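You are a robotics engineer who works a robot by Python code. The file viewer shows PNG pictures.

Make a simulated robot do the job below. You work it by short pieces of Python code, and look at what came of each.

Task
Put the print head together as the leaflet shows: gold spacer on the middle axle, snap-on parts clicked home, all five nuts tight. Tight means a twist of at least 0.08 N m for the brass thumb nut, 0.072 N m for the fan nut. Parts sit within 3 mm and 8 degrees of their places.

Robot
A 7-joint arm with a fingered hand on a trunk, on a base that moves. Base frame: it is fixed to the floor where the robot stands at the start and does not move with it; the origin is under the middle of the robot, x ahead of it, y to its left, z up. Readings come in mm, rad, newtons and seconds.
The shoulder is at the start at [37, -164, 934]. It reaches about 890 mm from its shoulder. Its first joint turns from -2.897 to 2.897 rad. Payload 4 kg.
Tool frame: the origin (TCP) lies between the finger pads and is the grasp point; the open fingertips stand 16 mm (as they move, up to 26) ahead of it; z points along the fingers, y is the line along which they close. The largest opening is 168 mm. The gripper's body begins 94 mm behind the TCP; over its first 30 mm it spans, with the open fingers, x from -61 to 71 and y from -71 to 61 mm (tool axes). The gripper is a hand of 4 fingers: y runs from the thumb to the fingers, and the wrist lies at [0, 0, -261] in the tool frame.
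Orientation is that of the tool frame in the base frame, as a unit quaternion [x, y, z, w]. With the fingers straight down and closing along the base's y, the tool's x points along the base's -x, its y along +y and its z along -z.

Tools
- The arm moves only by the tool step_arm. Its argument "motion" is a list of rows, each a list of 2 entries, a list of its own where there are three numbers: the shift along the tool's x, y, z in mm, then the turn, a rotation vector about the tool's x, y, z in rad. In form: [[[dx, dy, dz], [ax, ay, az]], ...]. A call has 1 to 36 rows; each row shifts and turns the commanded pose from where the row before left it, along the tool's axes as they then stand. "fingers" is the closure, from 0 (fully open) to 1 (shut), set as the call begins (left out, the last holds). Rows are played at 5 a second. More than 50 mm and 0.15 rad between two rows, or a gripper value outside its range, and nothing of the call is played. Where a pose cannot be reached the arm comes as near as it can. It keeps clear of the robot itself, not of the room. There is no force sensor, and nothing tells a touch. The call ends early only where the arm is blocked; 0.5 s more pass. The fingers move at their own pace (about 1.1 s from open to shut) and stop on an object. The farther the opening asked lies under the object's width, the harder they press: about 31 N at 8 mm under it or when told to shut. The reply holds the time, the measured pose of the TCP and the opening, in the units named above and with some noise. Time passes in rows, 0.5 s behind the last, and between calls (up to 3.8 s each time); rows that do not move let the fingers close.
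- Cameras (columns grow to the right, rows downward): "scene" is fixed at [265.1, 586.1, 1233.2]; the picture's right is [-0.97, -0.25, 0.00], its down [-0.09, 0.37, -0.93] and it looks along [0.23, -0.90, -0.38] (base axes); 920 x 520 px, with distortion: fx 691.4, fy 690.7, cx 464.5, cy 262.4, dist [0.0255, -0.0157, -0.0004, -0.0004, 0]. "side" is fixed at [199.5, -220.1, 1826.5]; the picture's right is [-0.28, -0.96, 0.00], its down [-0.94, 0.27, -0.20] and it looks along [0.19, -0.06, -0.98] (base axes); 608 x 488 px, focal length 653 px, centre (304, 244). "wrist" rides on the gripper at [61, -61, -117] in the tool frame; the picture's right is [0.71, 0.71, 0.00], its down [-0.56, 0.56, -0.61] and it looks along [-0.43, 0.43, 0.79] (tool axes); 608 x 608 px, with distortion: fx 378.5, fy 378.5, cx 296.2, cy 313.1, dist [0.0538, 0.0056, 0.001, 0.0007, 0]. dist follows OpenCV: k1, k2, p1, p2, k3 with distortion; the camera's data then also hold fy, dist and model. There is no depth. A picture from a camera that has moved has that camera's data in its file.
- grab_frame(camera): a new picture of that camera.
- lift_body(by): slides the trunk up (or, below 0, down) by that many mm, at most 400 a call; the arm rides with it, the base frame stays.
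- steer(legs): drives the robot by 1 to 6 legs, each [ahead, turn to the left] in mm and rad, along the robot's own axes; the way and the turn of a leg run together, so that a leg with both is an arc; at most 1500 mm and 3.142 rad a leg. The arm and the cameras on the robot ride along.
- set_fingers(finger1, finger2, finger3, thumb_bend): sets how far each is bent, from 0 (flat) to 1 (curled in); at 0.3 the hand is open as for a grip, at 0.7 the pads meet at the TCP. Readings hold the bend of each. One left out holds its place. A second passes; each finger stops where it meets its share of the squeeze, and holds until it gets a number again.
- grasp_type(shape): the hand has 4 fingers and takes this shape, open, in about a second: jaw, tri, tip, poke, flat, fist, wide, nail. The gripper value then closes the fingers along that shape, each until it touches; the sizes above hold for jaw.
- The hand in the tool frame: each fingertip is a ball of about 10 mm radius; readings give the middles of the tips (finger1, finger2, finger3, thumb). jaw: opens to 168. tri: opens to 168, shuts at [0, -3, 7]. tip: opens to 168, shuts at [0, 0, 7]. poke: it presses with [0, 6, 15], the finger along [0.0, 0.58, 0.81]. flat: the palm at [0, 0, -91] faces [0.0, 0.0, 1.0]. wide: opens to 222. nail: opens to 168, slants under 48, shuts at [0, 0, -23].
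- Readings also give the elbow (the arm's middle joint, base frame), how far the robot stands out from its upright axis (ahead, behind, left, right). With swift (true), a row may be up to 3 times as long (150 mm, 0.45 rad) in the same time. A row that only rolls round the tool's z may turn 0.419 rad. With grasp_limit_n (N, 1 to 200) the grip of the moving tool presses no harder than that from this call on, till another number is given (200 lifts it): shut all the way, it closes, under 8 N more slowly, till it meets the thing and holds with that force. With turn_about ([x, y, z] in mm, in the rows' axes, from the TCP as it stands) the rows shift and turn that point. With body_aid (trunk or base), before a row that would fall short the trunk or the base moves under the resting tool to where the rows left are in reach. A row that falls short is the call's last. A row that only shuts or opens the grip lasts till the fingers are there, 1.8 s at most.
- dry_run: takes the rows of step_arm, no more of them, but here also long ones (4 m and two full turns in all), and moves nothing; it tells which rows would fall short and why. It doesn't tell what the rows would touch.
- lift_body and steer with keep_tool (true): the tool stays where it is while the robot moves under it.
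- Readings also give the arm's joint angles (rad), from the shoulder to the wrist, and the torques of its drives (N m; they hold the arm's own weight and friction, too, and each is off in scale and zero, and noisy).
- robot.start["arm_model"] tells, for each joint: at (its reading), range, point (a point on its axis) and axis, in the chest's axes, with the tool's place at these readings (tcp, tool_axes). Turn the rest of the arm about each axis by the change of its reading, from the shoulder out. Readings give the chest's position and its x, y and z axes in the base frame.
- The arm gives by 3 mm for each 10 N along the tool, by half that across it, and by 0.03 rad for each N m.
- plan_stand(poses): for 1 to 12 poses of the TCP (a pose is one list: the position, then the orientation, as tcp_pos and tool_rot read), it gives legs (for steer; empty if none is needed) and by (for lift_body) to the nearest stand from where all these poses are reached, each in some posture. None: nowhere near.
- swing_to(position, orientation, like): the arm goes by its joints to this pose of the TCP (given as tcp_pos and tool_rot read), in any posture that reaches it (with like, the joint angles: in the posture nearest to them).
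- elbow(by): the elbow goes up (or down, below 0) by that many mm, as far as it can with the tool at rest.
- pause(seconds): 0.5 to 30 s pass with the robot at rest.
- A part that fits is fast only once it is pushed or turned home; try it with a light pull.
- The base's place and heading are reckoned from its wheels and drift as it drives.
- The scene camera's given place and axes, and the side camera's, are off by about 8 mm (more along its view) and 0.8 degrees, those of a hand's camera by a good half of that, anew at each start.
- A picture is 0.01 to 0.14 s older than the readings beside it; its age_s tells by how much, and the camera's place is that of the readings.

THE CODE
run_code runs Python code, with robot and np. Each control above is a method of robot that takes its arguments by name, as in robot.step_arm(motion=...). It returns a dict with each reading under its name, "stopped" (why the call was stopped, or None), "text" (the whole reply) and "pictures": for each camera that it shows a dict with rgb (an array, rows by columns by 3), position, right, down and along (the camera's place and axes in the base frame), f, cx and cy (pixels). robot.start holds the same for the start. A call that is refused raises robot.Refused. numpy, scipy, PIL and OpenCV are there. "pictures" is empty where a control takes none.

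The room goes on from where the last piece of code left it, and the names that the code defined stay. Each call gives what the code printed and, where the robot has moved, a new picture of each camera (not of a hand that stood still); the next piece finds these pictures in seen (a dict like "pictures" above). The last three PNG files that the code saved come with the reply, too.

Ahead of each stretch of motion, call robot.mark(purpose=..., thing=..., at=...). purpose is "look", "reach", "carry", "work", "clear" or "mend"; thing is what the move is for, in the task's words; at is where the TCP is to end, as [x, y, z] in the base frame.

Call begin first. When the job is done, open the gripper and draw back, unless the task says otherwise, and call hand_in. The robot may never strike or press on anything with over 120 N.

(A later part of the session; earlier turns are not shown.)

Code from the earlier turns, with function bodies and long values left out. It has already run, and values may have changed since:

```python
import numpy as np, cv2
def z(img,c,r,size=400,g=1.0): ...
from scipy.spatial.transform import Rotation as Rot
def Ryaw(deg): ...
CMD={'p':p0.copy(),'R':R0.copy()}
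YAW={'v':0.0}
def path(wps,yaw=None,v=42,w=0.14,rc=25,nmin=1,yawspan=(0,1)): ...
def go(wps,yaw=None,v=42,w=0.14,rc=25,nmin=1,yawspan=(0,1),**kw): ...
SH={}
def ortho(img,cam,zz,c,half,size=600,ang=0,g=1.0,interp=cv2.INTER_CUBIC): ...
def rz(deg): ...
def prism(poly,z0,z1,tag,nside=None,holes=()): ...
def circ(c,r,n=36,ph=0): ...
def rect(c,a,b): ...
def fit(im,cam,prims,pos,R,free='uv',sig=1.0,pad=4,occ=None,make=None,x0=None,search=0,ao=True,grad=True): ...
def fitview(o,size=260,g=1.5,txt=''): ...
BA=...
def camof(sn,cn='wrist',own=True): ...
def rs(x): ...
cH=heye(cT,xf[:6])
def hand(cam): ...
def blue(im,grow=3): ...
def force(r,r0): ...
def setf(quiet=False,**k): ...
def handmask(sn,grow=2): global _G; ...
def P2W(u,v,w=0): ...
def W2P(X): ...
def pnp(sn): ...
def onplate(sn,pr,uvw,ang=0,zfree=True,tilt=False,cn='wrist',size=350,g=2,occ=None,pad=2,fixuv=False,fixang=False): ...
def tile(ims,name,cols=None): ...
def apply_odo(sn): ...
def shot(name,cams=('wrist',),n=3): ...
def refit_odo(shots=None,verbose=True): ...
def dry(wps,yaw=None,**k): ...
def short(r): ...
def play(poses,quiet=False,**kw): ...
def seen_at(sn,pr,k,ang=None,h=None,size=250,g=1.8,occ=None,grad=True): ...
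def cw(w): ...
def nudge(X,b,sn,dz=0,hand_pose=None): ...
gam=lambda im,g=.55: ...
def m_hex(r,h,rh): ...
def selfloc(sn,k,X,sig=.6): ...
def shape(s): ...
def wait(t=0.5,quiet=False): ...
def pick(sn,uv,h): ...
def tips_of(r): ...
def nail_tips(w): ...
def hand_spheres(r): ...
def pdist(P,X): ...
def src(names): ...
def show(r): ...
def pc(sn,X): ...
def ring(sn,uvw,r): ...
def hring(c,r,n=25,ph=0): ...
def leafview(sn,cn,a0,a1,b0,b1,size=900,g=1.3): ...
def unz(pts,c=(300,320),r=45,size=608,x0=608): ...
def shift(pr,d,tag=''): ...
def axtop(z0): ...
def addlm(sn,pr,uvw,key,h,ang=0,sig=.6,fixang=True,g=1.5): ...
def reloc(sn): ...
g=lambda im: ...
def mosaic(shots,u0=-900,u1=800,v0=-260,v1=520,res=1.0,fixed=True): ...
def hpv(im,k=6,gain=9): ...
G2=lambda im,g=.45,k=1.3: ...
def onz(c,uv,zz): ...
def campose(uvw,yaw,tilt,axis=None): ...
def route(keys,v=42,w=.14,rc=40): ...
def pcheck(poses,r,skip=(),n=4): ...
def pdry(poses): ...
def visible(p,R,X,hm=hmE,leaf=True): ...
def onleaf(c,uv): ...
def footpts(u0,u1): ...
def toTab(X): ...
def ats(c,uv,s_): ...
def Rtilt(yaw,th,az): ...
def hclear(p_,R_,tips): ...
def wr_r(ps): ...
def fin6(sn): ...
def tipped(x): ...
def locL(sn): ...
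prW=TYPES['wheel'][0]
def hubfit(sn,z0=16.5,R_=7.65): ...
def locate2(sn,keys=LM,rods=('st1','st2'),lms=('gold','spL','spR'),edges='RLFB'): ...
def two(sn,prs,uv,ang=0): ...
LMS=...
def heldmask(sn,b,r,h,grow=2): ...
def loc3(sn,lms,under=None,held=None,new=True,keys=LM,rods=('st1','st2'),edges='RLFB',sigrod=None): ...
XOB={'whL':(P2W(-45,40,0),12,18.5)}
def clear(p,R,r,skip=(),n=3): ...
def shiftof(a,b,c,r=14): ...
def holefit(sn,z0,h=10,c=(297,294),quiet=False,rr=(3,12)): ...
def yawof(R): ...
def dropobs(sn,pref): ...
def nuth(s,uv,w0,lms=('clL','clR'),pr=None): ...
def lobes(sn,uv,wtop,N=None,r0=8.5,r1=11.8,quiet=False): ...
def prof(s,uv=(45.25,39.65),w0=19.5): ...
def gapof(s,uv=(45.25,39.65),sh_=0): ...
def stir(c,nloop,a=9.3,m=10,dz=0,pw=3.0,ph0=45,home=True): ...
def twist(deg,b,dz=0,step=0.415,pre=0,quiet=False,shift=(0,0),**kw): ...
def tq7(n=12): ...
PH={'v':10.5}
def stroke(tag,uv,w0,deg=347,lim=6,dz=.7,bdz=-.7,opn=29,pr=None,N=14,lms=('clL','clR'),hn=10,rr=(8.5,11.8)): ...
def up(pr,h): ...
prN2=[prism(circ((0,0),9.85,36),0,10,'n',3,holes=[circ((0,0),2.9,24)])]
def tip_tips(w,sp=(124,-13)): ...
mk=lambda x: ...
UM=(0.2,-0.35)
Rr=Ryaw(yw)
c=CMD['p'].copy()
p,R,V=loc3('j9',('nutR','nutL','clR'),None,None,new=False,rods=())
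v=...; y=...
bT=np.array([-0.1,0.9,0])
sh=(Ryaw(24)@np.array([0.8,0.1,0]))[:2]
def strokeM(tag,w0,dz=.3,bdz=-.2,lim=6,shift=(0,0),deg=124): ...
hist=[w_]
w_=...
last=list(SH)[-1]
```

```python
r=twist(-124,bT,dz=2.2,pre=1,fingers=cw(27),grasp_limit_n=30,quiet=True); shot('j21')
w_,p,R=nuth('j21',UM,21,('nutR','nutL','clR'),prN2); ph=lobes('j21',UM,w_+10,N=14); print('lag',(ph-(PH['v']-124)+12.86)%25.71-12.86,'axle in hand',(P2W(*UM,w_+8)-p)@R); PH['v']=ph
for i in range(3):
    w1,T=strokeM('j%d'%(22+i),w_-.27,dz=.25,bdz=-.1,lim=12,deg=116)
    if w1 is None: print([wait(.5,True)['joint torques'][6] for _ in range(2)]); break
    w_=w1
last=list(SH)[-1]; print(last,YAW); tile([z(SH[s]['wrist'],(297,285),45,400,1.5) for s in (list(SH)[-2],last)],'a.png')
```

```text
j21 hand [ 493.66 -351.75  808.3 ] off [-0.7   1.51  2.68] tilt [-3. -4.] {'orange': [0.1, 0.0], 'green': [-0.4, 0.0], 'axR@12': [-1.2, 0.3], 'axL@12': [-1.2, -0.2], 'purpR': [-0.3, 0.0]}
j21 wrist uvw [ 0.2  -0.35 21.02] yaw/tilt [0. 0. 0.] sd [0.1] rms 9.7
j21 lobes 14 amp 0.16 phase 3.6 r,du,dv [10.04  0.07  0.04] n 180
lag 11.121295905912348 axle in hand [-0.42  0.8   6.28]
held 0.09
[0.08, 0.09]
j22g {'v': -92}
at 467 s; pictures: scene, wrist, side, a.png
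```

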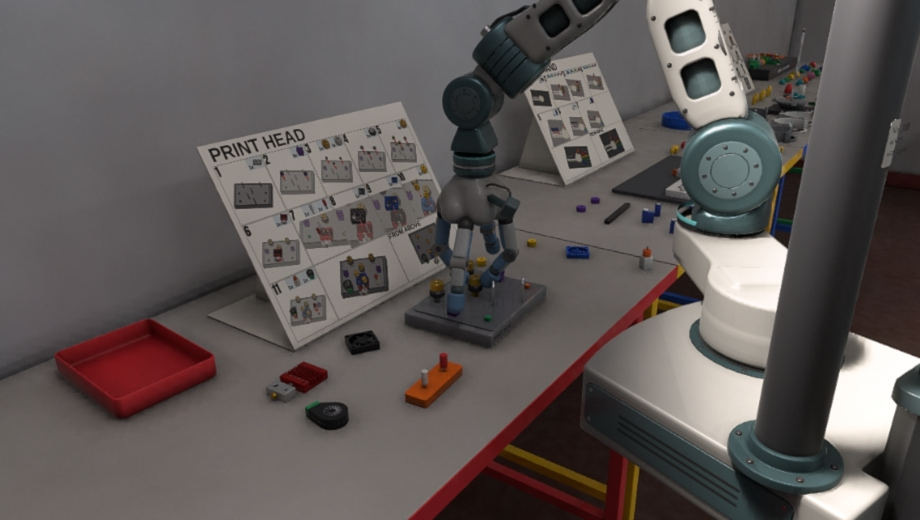

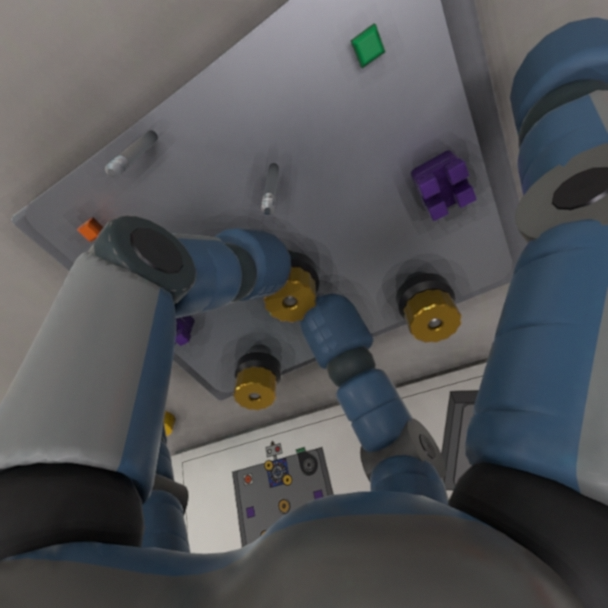

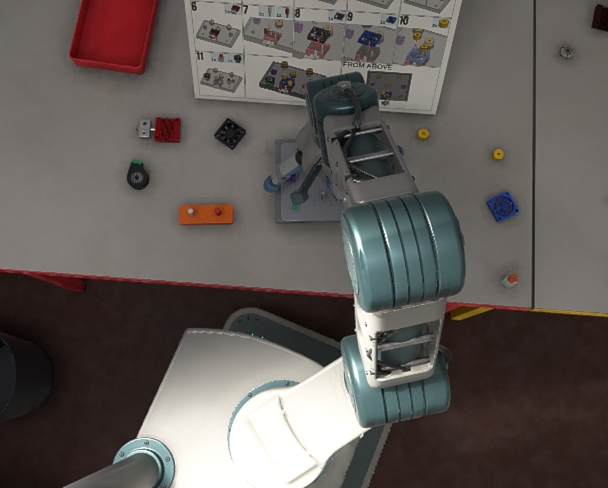

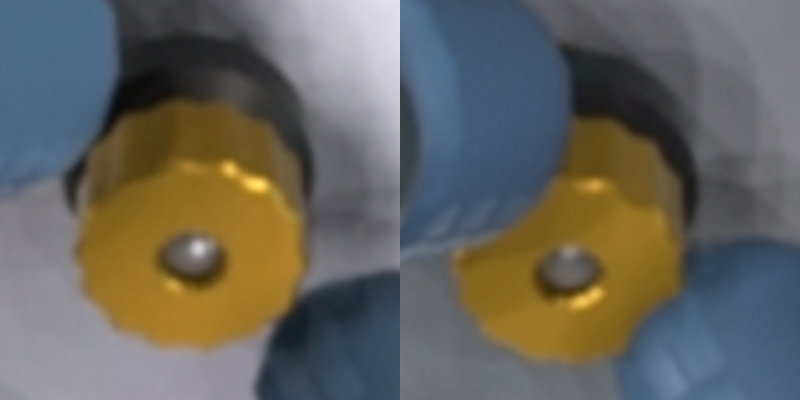

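```python
import io,contextlib
def tri_nut(shots,uv,w0,pr=prN2,h=10):
    A=np.zeros((3,3)); b=np.zeros(3); rays=[]
    for s in shots:
        with contextlib.redirect_stdout(io.StringIO()):
            y,v=onplate(s,pr,(*uv,w0),zfree=False,fixang=True,size=150,g=1.5,occ=blue(SH[s]['wrist'],1),pad=3)
        c=camof(s); d=P2W(y[0],y[1],w0+h*.8)-c.t; d/=np.linalg.norm(d); M=np.eye(3)-np.outer(d,d); A+=M; b+=M@c.t; rays.append((c.t,d))
    X=np.linalg.solve(A,b); return W2P(X)-[0,0,h*.8],[round(float(np.linalg.norm(np.cross(X-t,d))),2) for t,d in rays]
for s in ('j21g','j22g'): loc3(s,('clL',),None,None,new=False,rods=())
for s in ('j20','j21'): loc3(s,('clR',),None,None,new=False,rods=()); dropobs(s,'ax'); pnp(s)
for nm,uv in (('R',(45.15,39.8)),('L',(-44.65,40.2))): print(nm,tri_nut(('j20','j21','j21g','j22g'),uv,21))
print('M',tri_nut(('j21','j21g'),UM,21),tri_nut(('j21','j22g'),UM,21))
p,R=hand(camof('j22g')); print('axle in hand',(P2W(*UM,29)-p)@R); print(lobes('j22g',UM,31,N=14),PH, lobes('j21g',UM,31,N=14))
tile([ortho(SH[s]['wrist'],camof(s),773+31,P2W(*uv,0),13,300,-15.72,1.6) for s in ('j21','j22g') for uv in ((-44.65,40.2),UM,(45.15,39.8))],'a.png',3)
```

```text
j21g hand [ 493.12 -351.    809.68] off [-0.1   1.14  1.87] tilt [-4. -7.] {'green': [0.0, 0.7], 'purpL': [0.3, -0.0]}
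j22g hand [ 493.69 -347.52  807.96] off [0.49 4.74 2.59] tilt [-5. -6.] {'green': [-0.0, 0.5], 'purpL': [0.1, 0.2]}
j20 hand [ 494.35 -352.01  809.91] off [-0.02  1.25  1.84] tilt [-2. -5.] {'orange': [0.2, 0.1], 'green': [-0.6, 0.1], 'purpR': [-0.4, 0.1]}
j21 hand [ 493.6  -351.72  808.15] off [-0.77  1.54  2.53] tilt [-3. -4.] {'orange': [0.0, 0.1], 'green': [-0.5, 0.2], 'purpR': [-0.5, 0.0]}
R (array([45.12, 39.69, 20.61]), [0.21, 0.21, 0.27, 0.15])
L (array([-45.02,  39.73,  20.8 ]), [0.08, 0.03, 0.06, 0.07])
M (array([-0.09, -0.41, 20.65]), [0.18, 0.18]) (array([-0.02, -0.49, 20.67]), [0.09, 0.09])
axle in hand [-3.32  0.15  5.97]
j22g lobes 14 amp 0.15 phase 13.9 r,du,dv [10.02 -0.55 -0.03] n 152
j21g lobes 14 amp 0.19 phase 4.3 r,du,dv [10.08 -0.46  0.05] n 152
13.904558058010299 {'v': np.float64(3.6207394768130734)} 4.31657695896859
at 467 s; pictures: a.png
```

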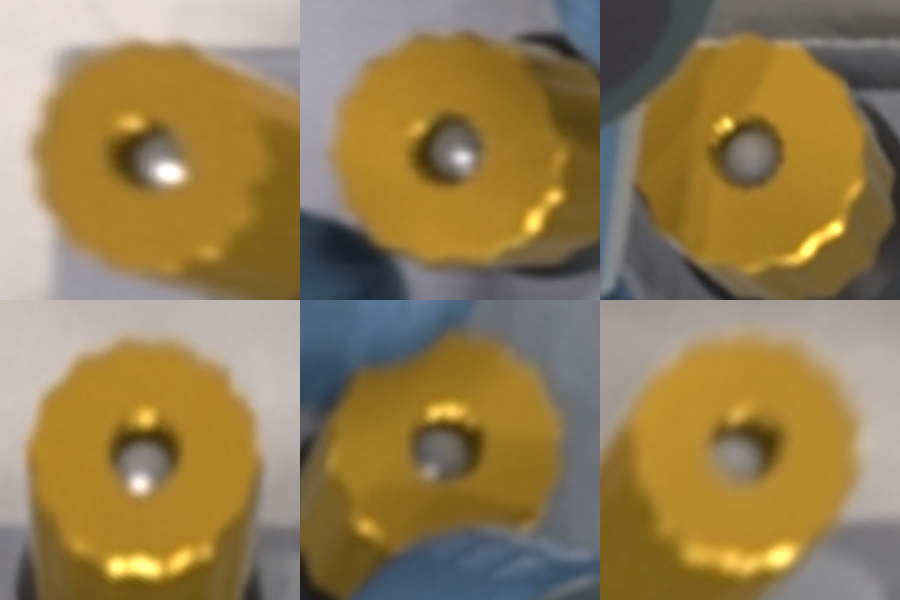

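```python
r=twist(-45,bT,dz=1.2,pre=1,fingers=cw(27),grasp_limit_n=30,quiet=True); shot('j23')
w_,p,R=nuth('j23',(-.05,-.45),21,('nutR','nutL','clR','clL'),prN2); ph=lobes('j23',UM,30.7,N=14); ah=(P2W(-.05,-.45,28.7)-p)@R; print('axle in hand',ah)
if abs(ah[0]+.1)>0.9:
    c=CMD['p']+CMD['R']@np.array([0.7*(ah[0]+.1),0,0]); play([(c,CMD['R'])])
r=twist(33,bT,dz=0,step=.2,pre=1,fingers=1.0,grasp_limit_n=20); print([r['joint torques'][6]]+[wait(.5,True)['joint torques'][6] for _ in range(2)])
shot('j24'); w_,p,R=nuth('j24',(-.05,-.45),21,('nutR','nutL','clR','clL'),prN2); ph=lobes('j24',UM,30.7,N=14); print('axle in hand',(P2W(-.05,-.45,28.7)-p)@R)
tile([z(SH[s]['wrist'],(297,285),45,400,1.5) for s in ('j23','j24')],'a.png')
```

```text
j23 hand [ 493.77 -350.41  806.68] off [0.4  2.52 2.51] tilt [-1. -8.] {'orange': [-0.2, 0.2], 'green': [-0.2, 0.5], 'axR@12': [-0.7, -0.1], 'purpL': [0.2, 0.2]}
j23 wrist uvw [-0.05 -0.45 20.99] yaw/tilt [0. 0. 0.] sd [0.1] rms 9.1
j23 lobes 14 amp 0.16 phase 12.9 r,du,dv [10.15 -0.34  0.25] n 180
axle in hand [-0.05 -0.17  4.98]
t 469.9 yaw -80 q7 -0.274 d [0.2 0.1 3.8] w 17.9 tq7 0.29
[0.29, 0.3, 0.33]
j24 hand [ 493.52 -350.44  806.38] off [0.33 2.01 2.21] tilt [-3. -6.] {'orange': [-0.8, 0.7], 'green': [0.1, 0.3], 'axR@12': [-0.2, 0.4], 'axL@12': [-0.8, 1.1], 'purpL': [0.2, 0.1]}
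j24 wrist uvw [-0.05 -0.45 20.63] yaw/tilt [0. 0. 0.] sd [0.16] rms 10.8
j24 lobes 14 amp 0.20 phase 13.5 r,du,dv [10.08 -0.29  0.25] n 159
axle in hand [-0.17  0.14  4.68]
at 471 s; pictures: scene, wrist, side, a.png
```

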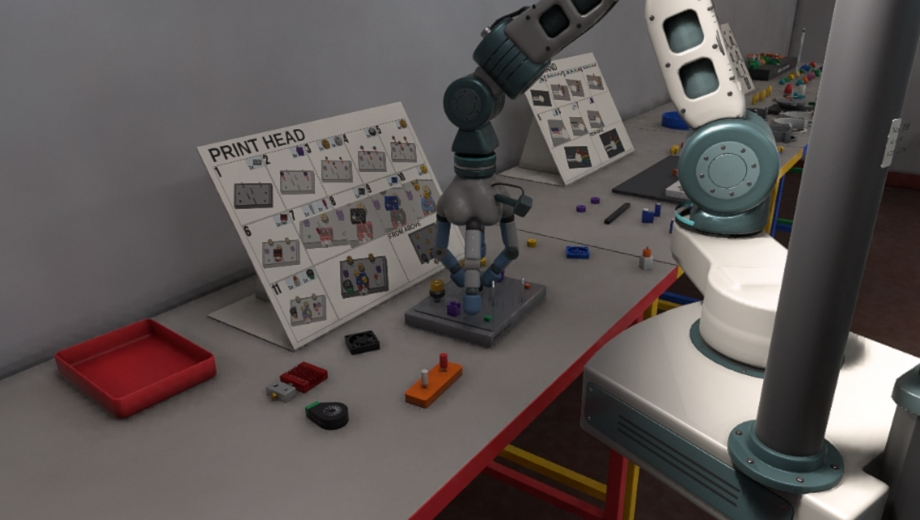

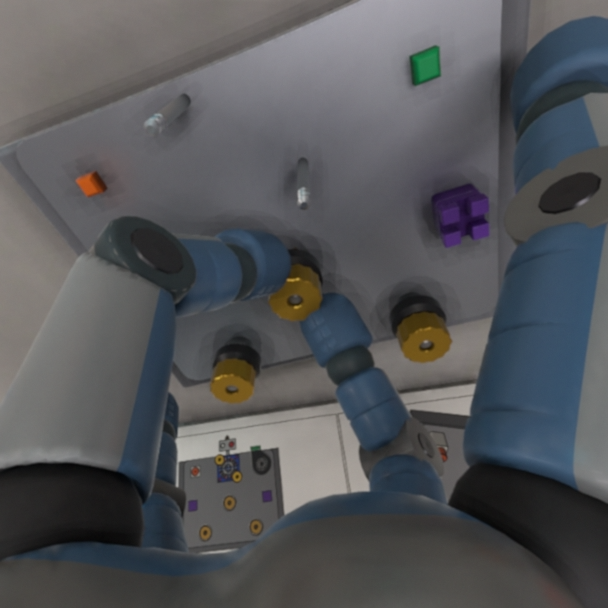

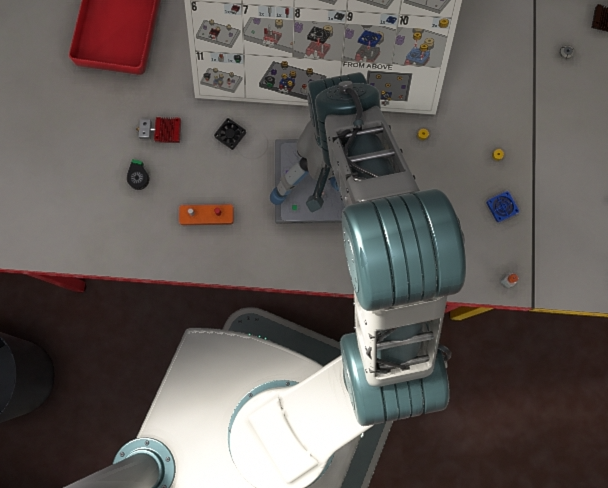

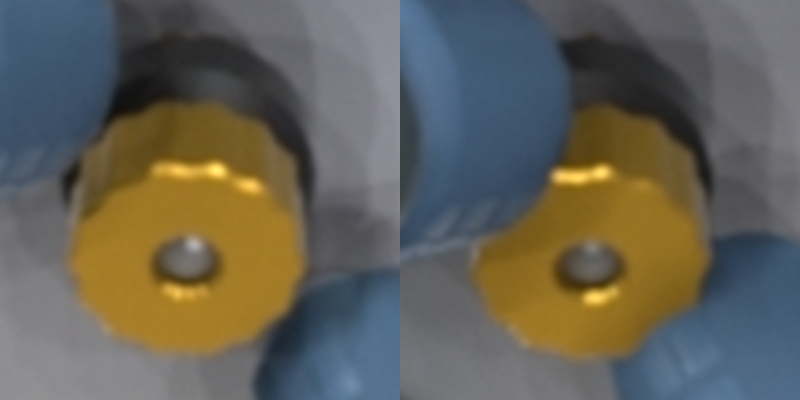

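```python
XOB['nutM']=(P2W(0,0,0),10.2,31); LMS['nutM']=(up(prW[:1],9.3)+up(prN2,20.7),(-.05,-.45,0),'axM@12',12,0)
prWN=up(prW[:1],9.3)+up(prN2,20.7); LMS['nutR']=(prWN,(45.12,39.69,0),'axR@12',12,0); LMS['nutL']=(prWN,(-45.02,39.73,0),'axL@12',12,0)
zt=BA['zt']; Hc=np.array([661,-95,zt+10])
cand=[]
for s in SH:
    if 'wrist' not in SH[s]: continue
    try: c=camof(s)
    except Exception: continue
    if (Hc-c.t)@c.R[:,2]<30: continue
    uv=c.proj(Hc)
    if 20<uv[0]<590 and 20<uv[1]<500: cand.append((round(float(np.linalg.norm(Hc-c.t))),s,uv.round().tolist()))
print(sorted(cand)[:14])
ss=['f1','f2','f5','i1','i3','j9']
tile([ortho(SH[s]['wrist'],camof(s),zt+12,(661,-95),50,560,-15.72,1.8) for s in ss],'a.png',3)
```

```text
[(211, 'c10', [318.0, 489.0]), (212, 'c9', [320.0, 487.0]), (213, 'c8', [319.0, 483.0]), (216, 'c7', [318.0, 470.0]), (220, 'c4', [200.0, 429.0]), (221, 'c3', [205.0, 427.0]), (222, 'c11', [316.0, 456.0]), (227, 'c2', [207.0, 415.0]), (229, 'c5', [207.0, 408.0]), (244, 'c6', [446.0, 303.0]), (253, 'c12', [313.0, 382.0]), (253, 'c13', [313.0, 382.0]), (253, 'd0', [313.0, 382.0]), (277, 'i2', [254.0, 493.0])]
at 471 s; pictures: a.png
```

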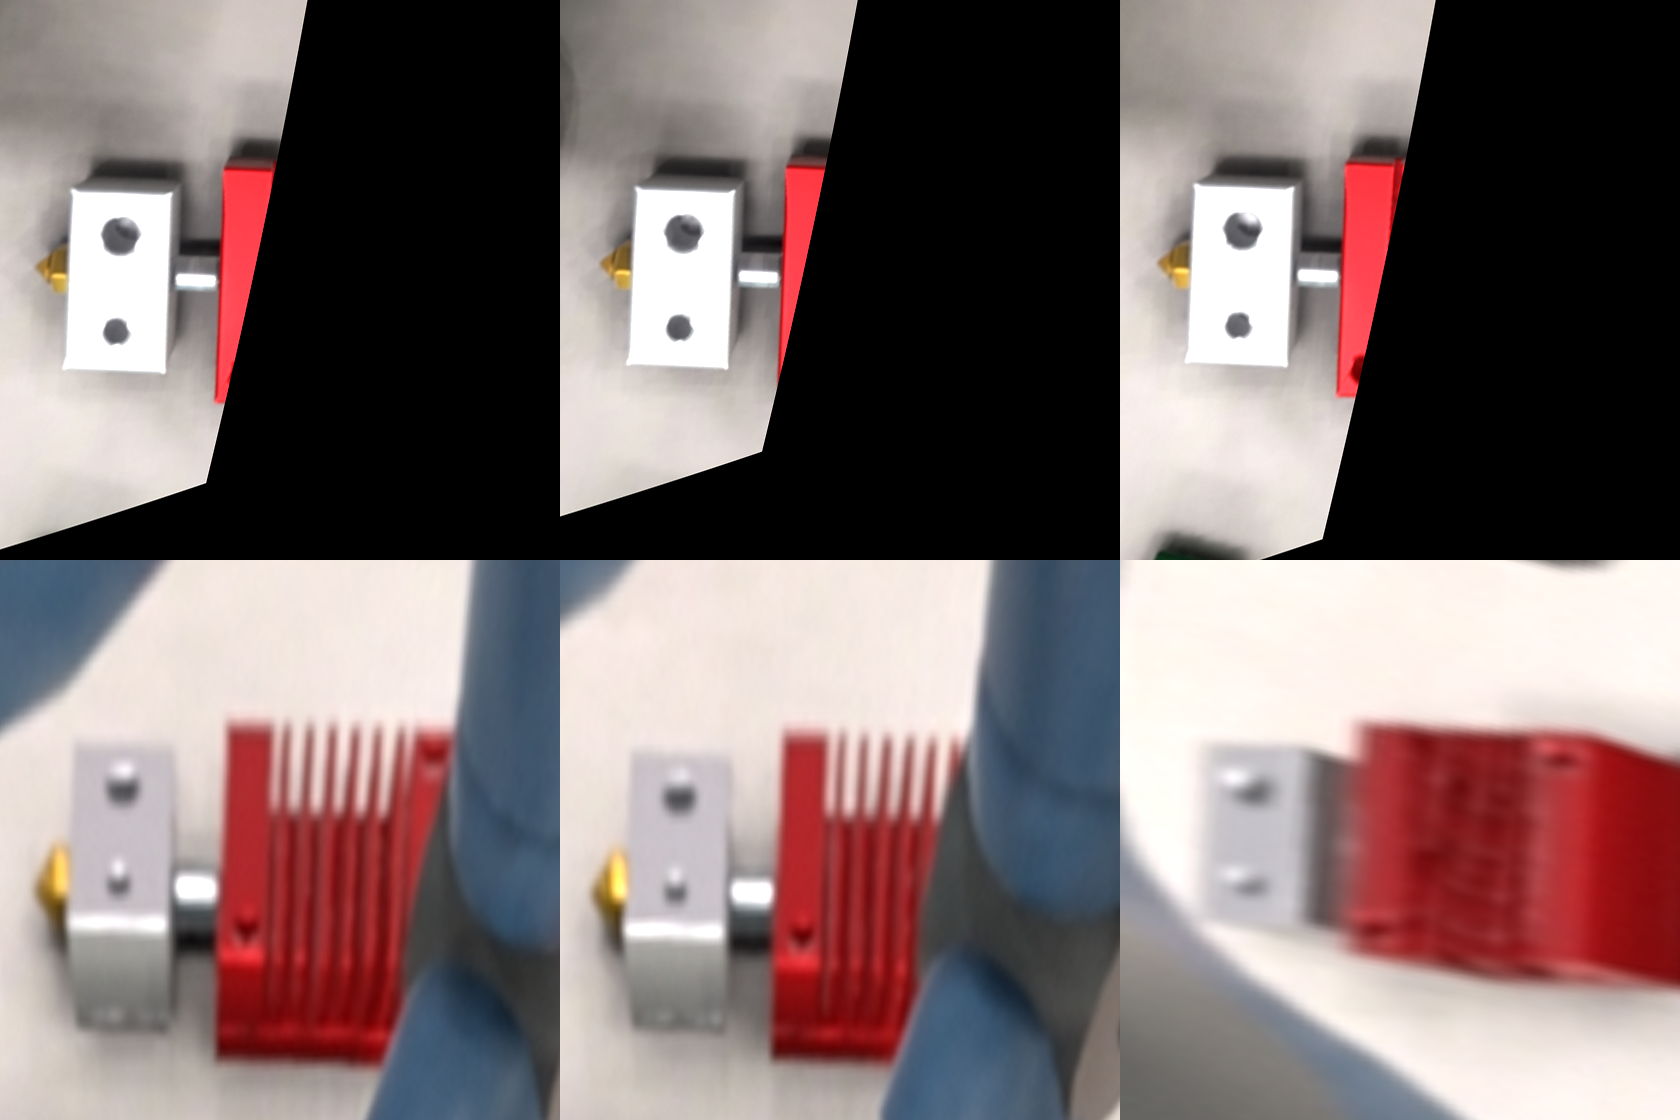

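```python
ss=['c10','c7','c4','c6','c12','c5']
tile([ortho(SH[s]['wrist'],camof(s),zt+12,(661,-95),50,560,-15.72,1.8) for s in ss],'a.png',3)
for s in ss+['f1','f2','f5','i1','i3','j9']: print(s,camof(s).t.round())
```

```text
c10 [ 483. -154.  854.]
c7 [ 482. -155.  865.]
c4 [ 509. -197.  881.]
c6 [499. -75. 940.]
c12 [ 480. -155.  926.]
c5 [ 509. -198.  896.]
f1 [ 701. -108.  891.]
f2 [ 701. -107.  881.]
f5 [ 696. -108.  900.]
i1 [427. -11. 893.]
i3 [429.  -9. 900.]
j9 [ 464. -431.  925.]
at 471 s; pictures: a.png
```

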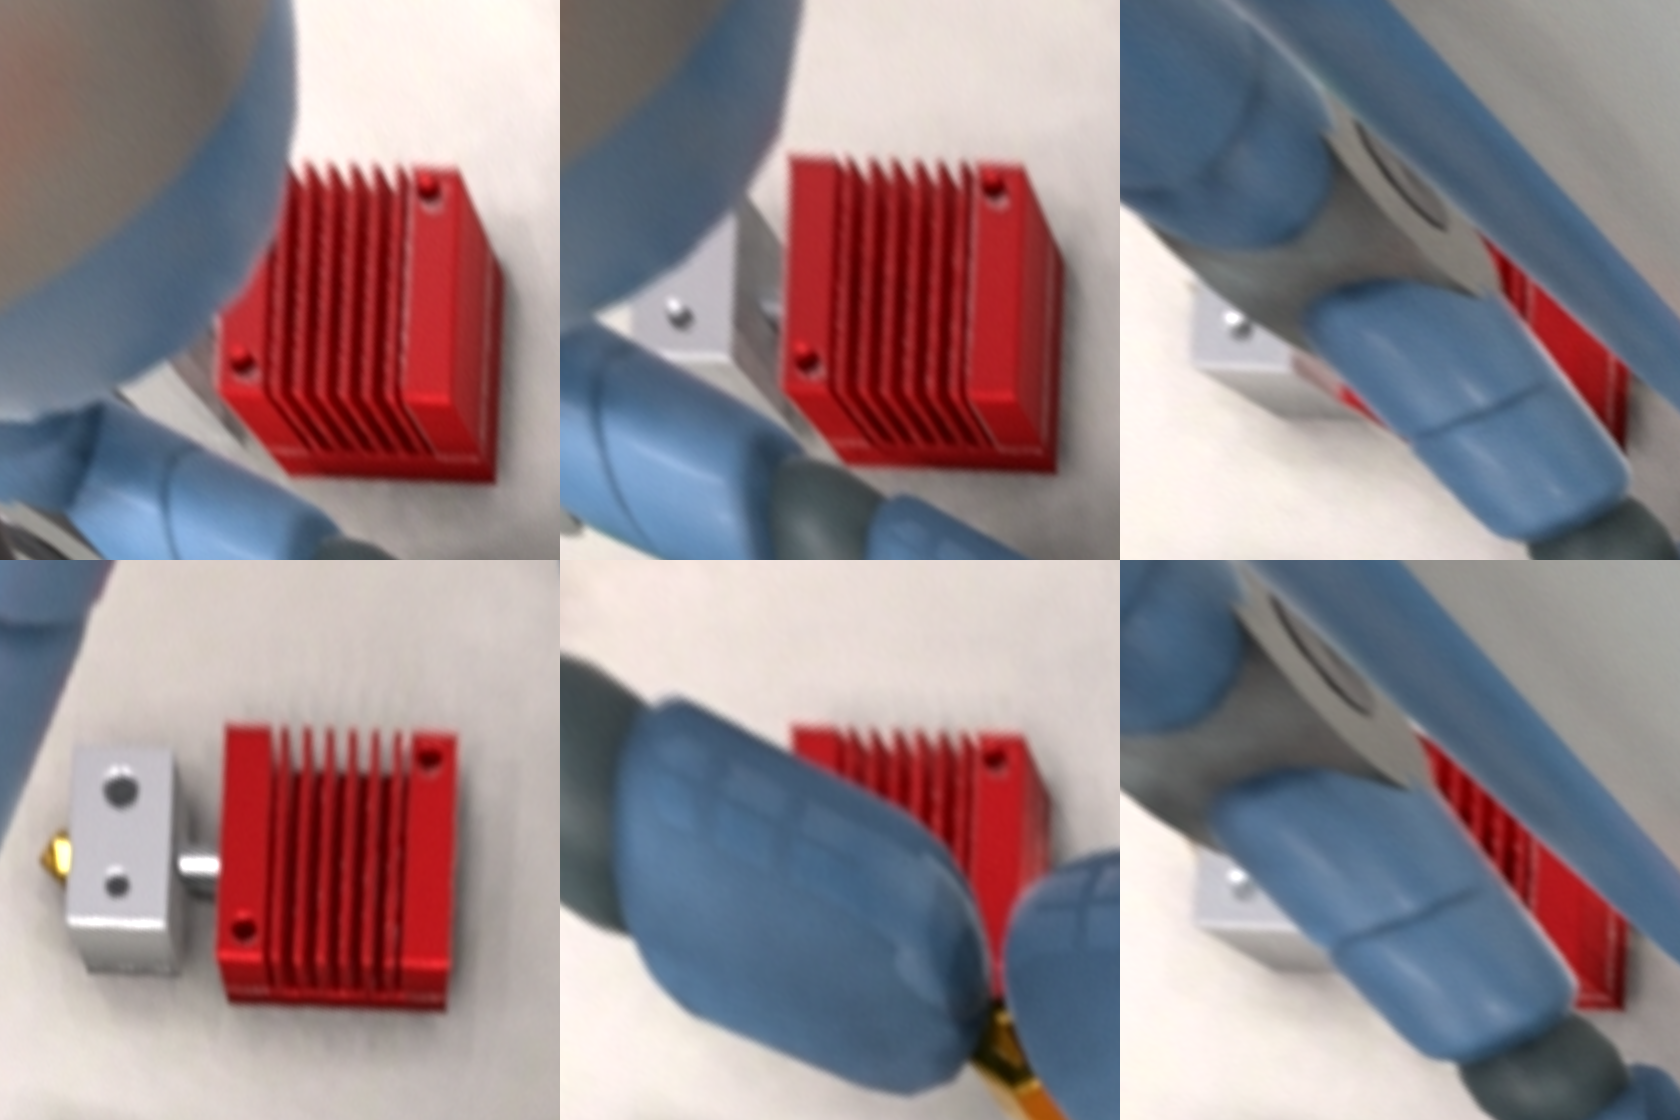

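```python
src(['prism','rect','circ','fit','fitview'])
import inspect
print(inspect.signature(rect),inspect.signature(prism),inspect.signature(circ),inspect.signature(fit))
def pt_on(s,zz,c,half,size,px):
    up_=np.array([np.cos(np.radians(-15.72)),np.sin(np.radians(-15.72))]); rt=np.array([up_[1],-up_[0]]); k=2*half/size
    return np.array(c)+(px[0]-(size-1)/2)*k*rt-(px[1]-(size-1)/2)*k*up_
h1=pt_on('c6',0,(661,-95),50,560,(430,197)); h2=pt_on('c6',0,(661,-95),50,560,(244,368)); print(h1,h2,(h1+h2)/2,np.linalg.norm(h1-h2),np.degrees(np.arctan2(*(h1-h2)[::-1]))-135)
```

```text
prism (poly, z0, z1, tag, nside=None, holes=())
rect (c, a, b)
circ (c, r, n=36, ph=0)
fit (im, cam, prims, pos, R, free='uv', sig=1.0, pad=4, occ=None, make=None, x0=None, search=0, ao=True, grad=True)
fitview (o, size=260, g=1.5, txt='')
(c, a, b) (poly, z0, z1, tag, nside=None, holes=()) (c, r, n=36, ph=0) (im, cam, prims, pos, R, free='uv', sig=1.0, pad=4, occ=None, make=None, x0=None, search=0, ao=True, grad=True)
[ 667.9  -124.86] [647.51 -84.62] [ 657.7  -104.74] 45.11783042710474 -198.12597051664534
at 471 s; pictures: none, as the robot has not moved
```

```python
print(rect((0,0),2,3))
def box(x0,x1,y0,y1): return np.array([[x0,y0],[x1,y0],[x1,y1],[x0,y1]],float)
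HP=dict(s=20.5,h=12.0,bw=16.2,by0=-28.6,by1=-46.8,bh=12.5,rh=2.45,xl=-7.6,xs=9.4,yb=-37.6,rl=3.2,rs=2.3)
def m_hot(P=HP,fins=True):
    s,h=P['s'],P['h']
    pr=[prism(box(-s,s,-s,s),0,2.5,'base'),prism(box(-s,s,s-8.3,s),2.5,h,'barB',holes=[circ((-16,16),P['rh'],16)]),prism(box(-s,s,-s,-s+8.3),2.5,h,'barF',holes=[circ((16,-16),P['rh'],16)])]
    if fins: pr+=[prism(box(-s,s,y-.65,y+.65),2.5,h,'fin') for y in (np.arange(6)-2.5)*4.05]
    pr+=[prism(box(-P['bw'],P['bw'],P['by1'],P['by0']),0,P['bh'],'blk',holes=[circ((P['xl'],P['yb']),P['rl'],20),circ((P['xs'],P['yb']),P['rs'],16)]),prism(box(-2.6,2.6,P['by0'],-s),3.4,8.6,'brk'),prism(np.array([[-4,P['by1']],[-4,P['by1']-2.5],[0,P['by1']-5.5],[4,P['by1']-2.5],[4,P['by1']]])[::1],2.5,9.5,'noz')]
    return pr
prH=m_hot(); HX=np.array([657.7,-104.7,161.9]); VV=[]
for s in ('c6','c7','c10','i1','f5'):
    im=SH[s]['wrist']; mk=lambda x:(prH,[x[0],x[1],zt],rz(x[2]))
    o=fit(im,camof(s),*mk(HX),make=mk,x0=(list(HX),[.15,.15,.3]),ao=False,occ=handmask(s,1)|blue(im,1),pad=3); print(s,o['x'],o['rms']); VV.append(fitview(o,380,1.8,s))
tile(VV,'a.png')
```

```text
[[-2. -3.]
 [ 2. -3.]
 [ 2.  3.]
 [-2.  3.]]
c6 [ 656.93 -104.13  161.59] 9.251199045063917
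c7 [ 658.28 -105.64  161.87] 5.87082133490576
c10 [ 658.06 -104.69  161.89] 5.319865070209167
i1 [ 656.53 -103.94  163.08] 8.726706329899805
f5 [ 658.25 -103.75  162.08] 23.576067902850397
at 471 s; pictures: a.png
```

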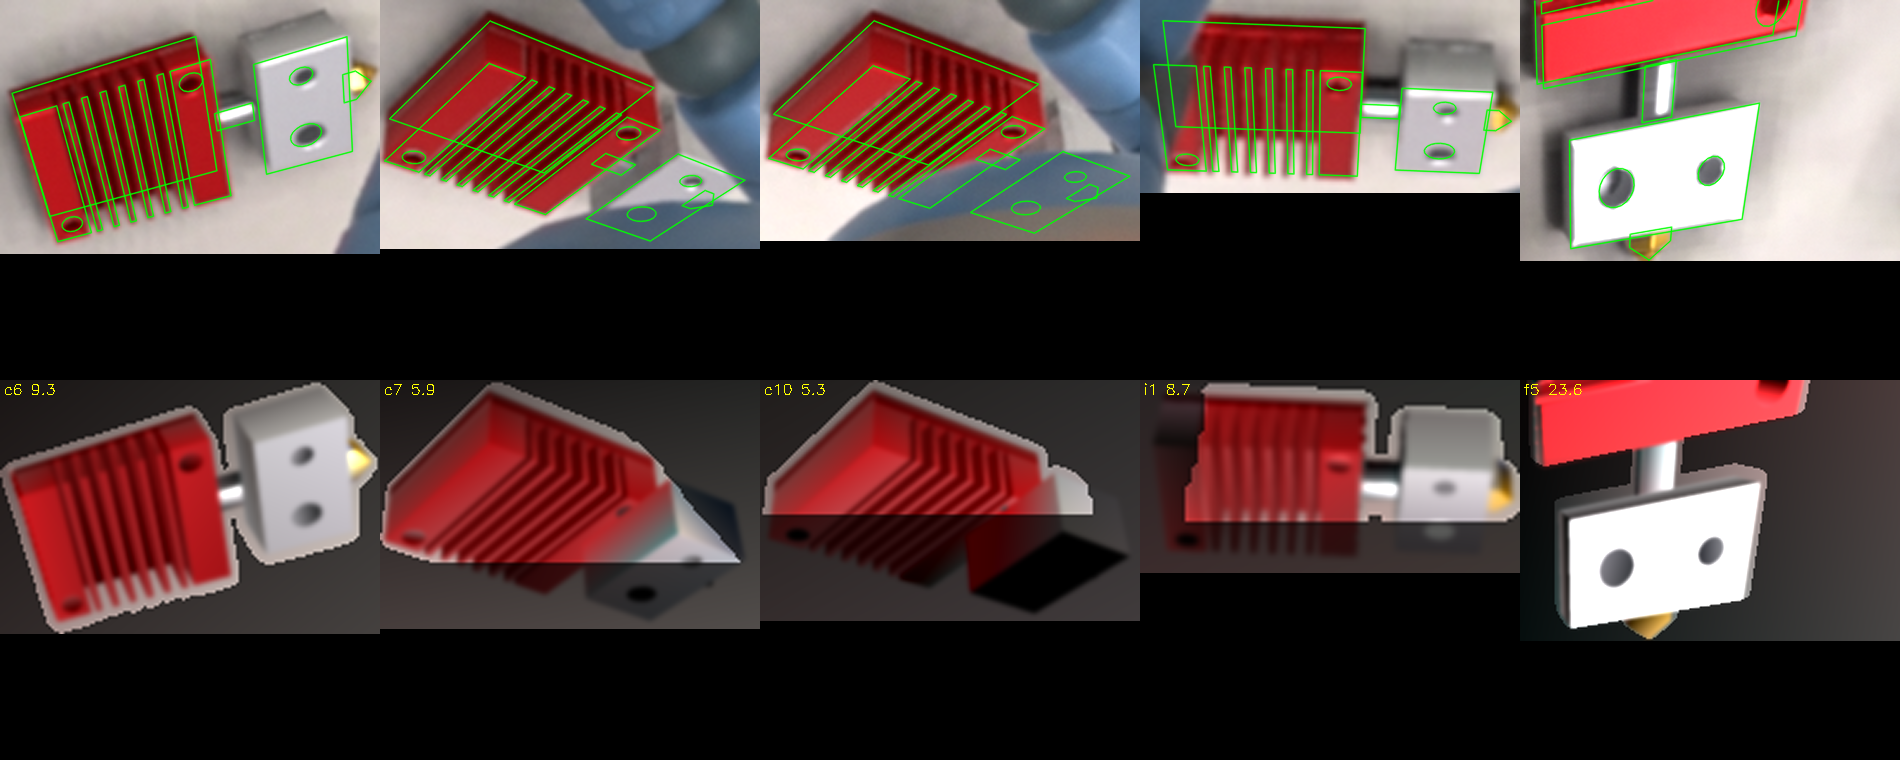

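```python
CMD['p']=CMD['p']+[0.6,0,4.2]
HX=np.array([657.6,-104.5,161.9]); PY=-8.0
def Rm(a): return rz(a)
T=np.r_[HX[:2],zt]+rz(HX[2])@[0,PY,0]; yw=HX[2]-270
tgt=np.array([T[0]+0.3,T[1]-1.3,zt+34+2.3]); p0=CMD['p'].copy()
robot.mark(purpose='clear',thing='brass thumb nut',at=[494,-351,855])
r=play([(p0,CMD['R'])]+[(p0+[0,0,h],CMD['R']) for h in (10,30)],fingers=cw(27),grasp_limit_n=30)
poses,y1=path([p0+[0,0,50],[585,-200,852],[tgt[0]-6,tgt[1]-8,830],[tgt[0],tgt[1],808],tgt],yw,40,0.14,22,1,(0.1,0.8)); ck=pcheck(poses,tip_tips(54),skip=('axM','whM','nutM','sink','block'),n=4); print(len(poses),ck,clear(T+[0,0,17.3],Ryaw(yw),tip_tips(54),('sink',),4))
t=pdry(poses); print(t)
if ck[0][0]>5 and t.startswith('every'):
    robot.mark(purpose='reach',thing='hotend',at=[float(v) for v in tgt.round(0)])
    r=play(poses,fingers=cw(54)); YAW['v']=yw; rA=r
    shot('k1'); s='k1'; im=SH[s]['wrist']; mk=lambda x:(prH,[x[0],x[1],zt],rz(x[2]))
    o=fit(im,camof(s),*mk(HX),make=mk,x0=(list(HX),[.15,.15,.3]),ao=False,occ=blue(im,2),pad=3); p,R=hand(camof(s)); print(o['x'],o['rms'],'pinch point in hand',(np.r_[o['x'][:2],zt]+rz(o['x'][2])@[0,PY,0]-p)@R,yawof(R))
    tile([fitview(o,500,1.5,s)],'a.png')
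```

```text
t 472.7 stopped None tcp [ 492.9 -352.1  838.8] d [-0.9  0.4  0.4] w 27.2 bend [0.05, 0.64, 0.05, 0.63] 
   tips [[123.2, 0.1, -12.3], [0.0, 23.5, 7.2], [-122.9, -0.1, -12.1], [0.2, -23.2, 6.2]] tq [0.18, 0.38, -9.36, -5.35, -0.05, 0.06, -0.05]
11 [(20.7, 'st1'), (23.6, 'nutL'), (25.7, 'st2'), (26.0, 'blower')] [(11.0, 'fan'), (16.9, 'block'), (20.5, 'blower'), (46.5, 'leaflet')]
every row is in reach
t 475.3 stopped None tcp [ 658.7 -100.2  781.3] d [-1.7 -2.  -3.5] w 54.1 bend [0.05, 0.57, 0.05, 0.57] 
   tips [[124.3, -0.2, -11.7], [0.8, 36.8, 6.5], [-124.2, 0.5, -12.6], [-0.1, -36.2, 6.7]] tq [0.95, -0.5, -15.19, -5.25, -0.03, -0.13, -0.05]
[ 659.   -104.84  161.84] 10.13262961510256 pinch point in hand [-0.47  1.52 32.37] -107.95288356815514
at 475 s; pictures: scene, wrist, side, a.png
```

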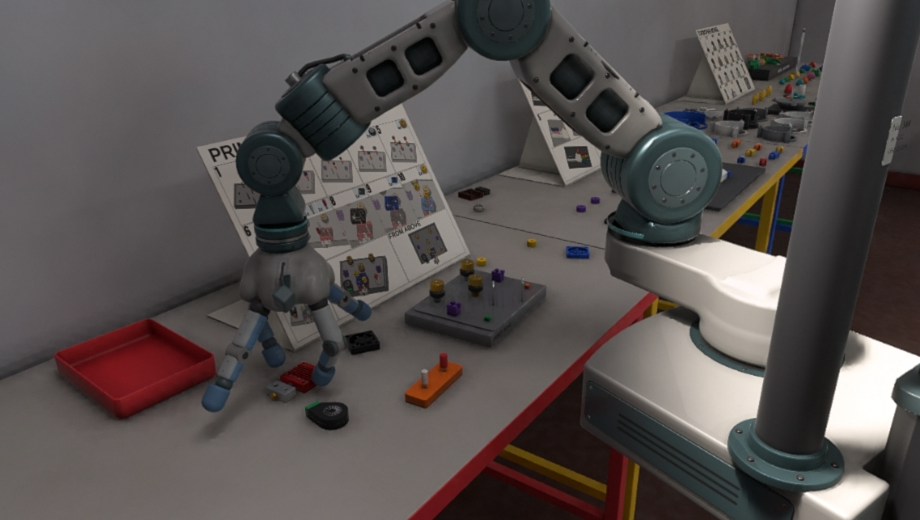

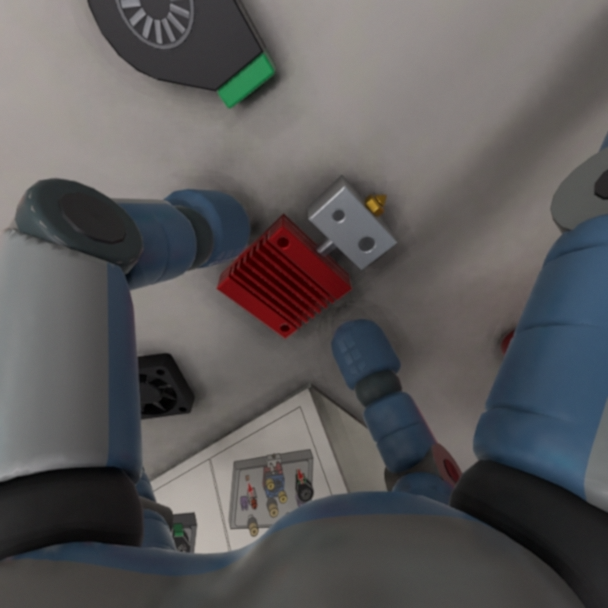

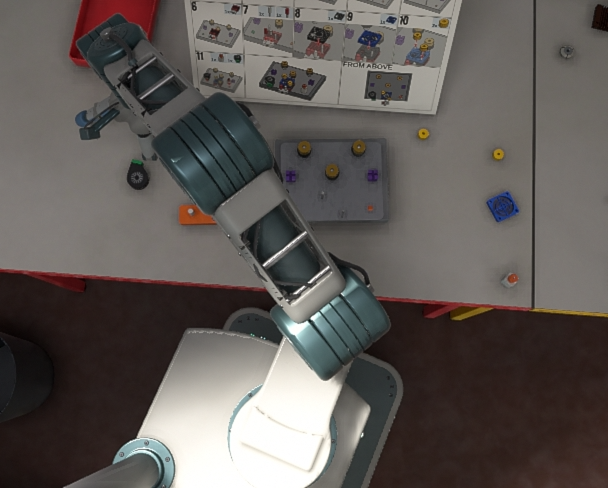

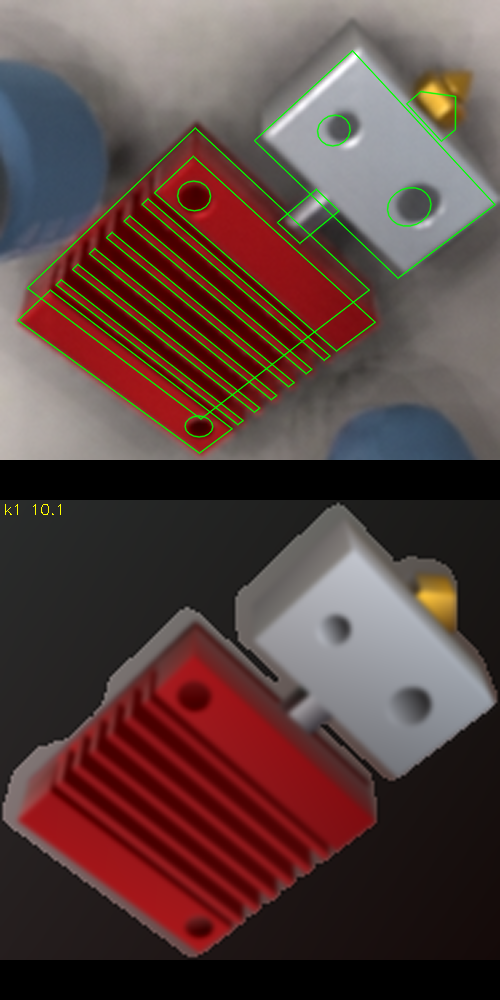

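```python
X=np.r_[o['x'][:2],zt]+rz(o['x'][2])@[0,PY,0]; HX=o['x'].copy()
d=nudge(X,[-0.3,0.7,32.37],'k1'); c=CMD['p']+[0.5*d[0],0.5*d[1],-(32.37-16.0)]
r=go([c],v=8,nmin=3,fingers=cw(54),grasp_limit_n=14); F=force(r,rA); print('F',F)
shot('k2'); s='k2'; im=SH[s]['wrist']
o=fit(im,camof(s),*mk(HX),make=mk,x0=(list(HX),[.15,.15,.3]),ao=False,occ=blue(im,2),pad=3); p,R=hand(camof(s)); bb=(np.r_[o['x'][:2],zt]+rz(o['x'][2])@[0,PY,0]-p)@R; print(o['x'],o['rms'],'pinch point in hand',bb,yawof(R))
if bb[2]<19.5:
    r=setf(finger2=0.7,thumb_bend=0.7)
    robot.mark(purpose='carry',thing='hotend',at=[433,-334,790])
    r=go([c+[0,0,22]],v=6,nmin=3)
    shot('k3')
    def heldfit(sn,pr,x0,free=(0,1,3,4,5),size=450,g=1.5,py=PY,occ=None,base_=np.array([[0,-1,0],[-1,0,0],[0,0,-1.]])):
        "pose of a held part in the hand: x,y,z of its pinch point, tilts about tool x,y, turn about tool z"
        im=SH[sn]['wrist']; x0=np.array(x0,float); fr=list(free)
        def full(x): y=x0.copy(); y[fr]=x; return y
        def pose(y): Rp=Rot.from_rotvec(np.radians(y[3:6])).as_matrix()@base_; return y[:3]-Rp@[0,py,0],Rp
        mk_=lambda x:(pr,*pose(full(x)))
        o=fit(im,cH,*mk_(x0[fr]),make=mk_,x0=(list(x0[fr]),list(np.array([.12,.12,.2,.4,.4,.3])[fr])),ao=False,occ=blue(im,2) if occ is None else occ,pad=3); y=full(o['x']); print(sn,'held',y,'rms %.1f'%o['rms']); return y,pose(y),fitview(o,size,g,sn)
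    y2,_,v2=heldfit('k2',prH,[*bb,0,0,0],free=(0,1,2,3,4,5)); y3,_,v3=heldfit('k3',prH,y2,free=(0,1,2,3,4,5))
    tile([v2,v3],'a.png')
```

```text
t 476.4 stopped None tcp [ 659.7 -100.5  767.6] d [-1.  -2.1 -0.8] w 54.7 bend [0.05, 0.57, 0.05, 0.57] 
   tips [[124.3, -0.2, -11.7], [0.8, 36.8, 6.5], [-124.2, 0.5, -12.6], [-0.6, -36.0, 6.2]] tq [0.76, -0.04, -13.93, -4.5, -0.01, 0.04, -0.02]
F [0.03 0.22 2.81]
[ 657.76 -105.2   162.07] 9.06632019296442 pinch point in hand [ 0.86  1.22 18.71] -107.83378696766984
t 477.3 stopped None tcp [658.3 -99.2 768.6] d [-2.4 -0.8  0.2] w 114.9 bend [0.05, 0.59, 0.05, 0.61] 
   tips [[124.3, -0.2, -11.7], [0.1, 32.7, 7.4], [-124.2, 0.5, -12.6], [-0.9, -32.9, 9.4]] tq [0.71, 0.71, -12.27, -4.74, 0.35, -0.65, 0.01]
t 478.8 stopped None tcp [659.8 -98.9 787.6] d [-0.9 -0.5 -2.8] w 114.5 bend [0.05, 0.59, 0.05, 0.61] 
   tips [[124.3, -0.2, -11.7], [0.1, 32.7, 7.4], [-124.2, 0.5, -12.6], [0.2, -30.8, 9.4]] tq [0.1, 0.36, -14.86, -5.71, 0.02, 0.02, -0.02]
k2 held [ 0.36  1.81 19.63 -0.26 -0.13  0.26] rms 8.8
k3 held [ 2.02 -1.39 20.8   3.34  8.57  1.15] rms 14.4
at 479 s; pictures: scene, wrist, side, a.png
```

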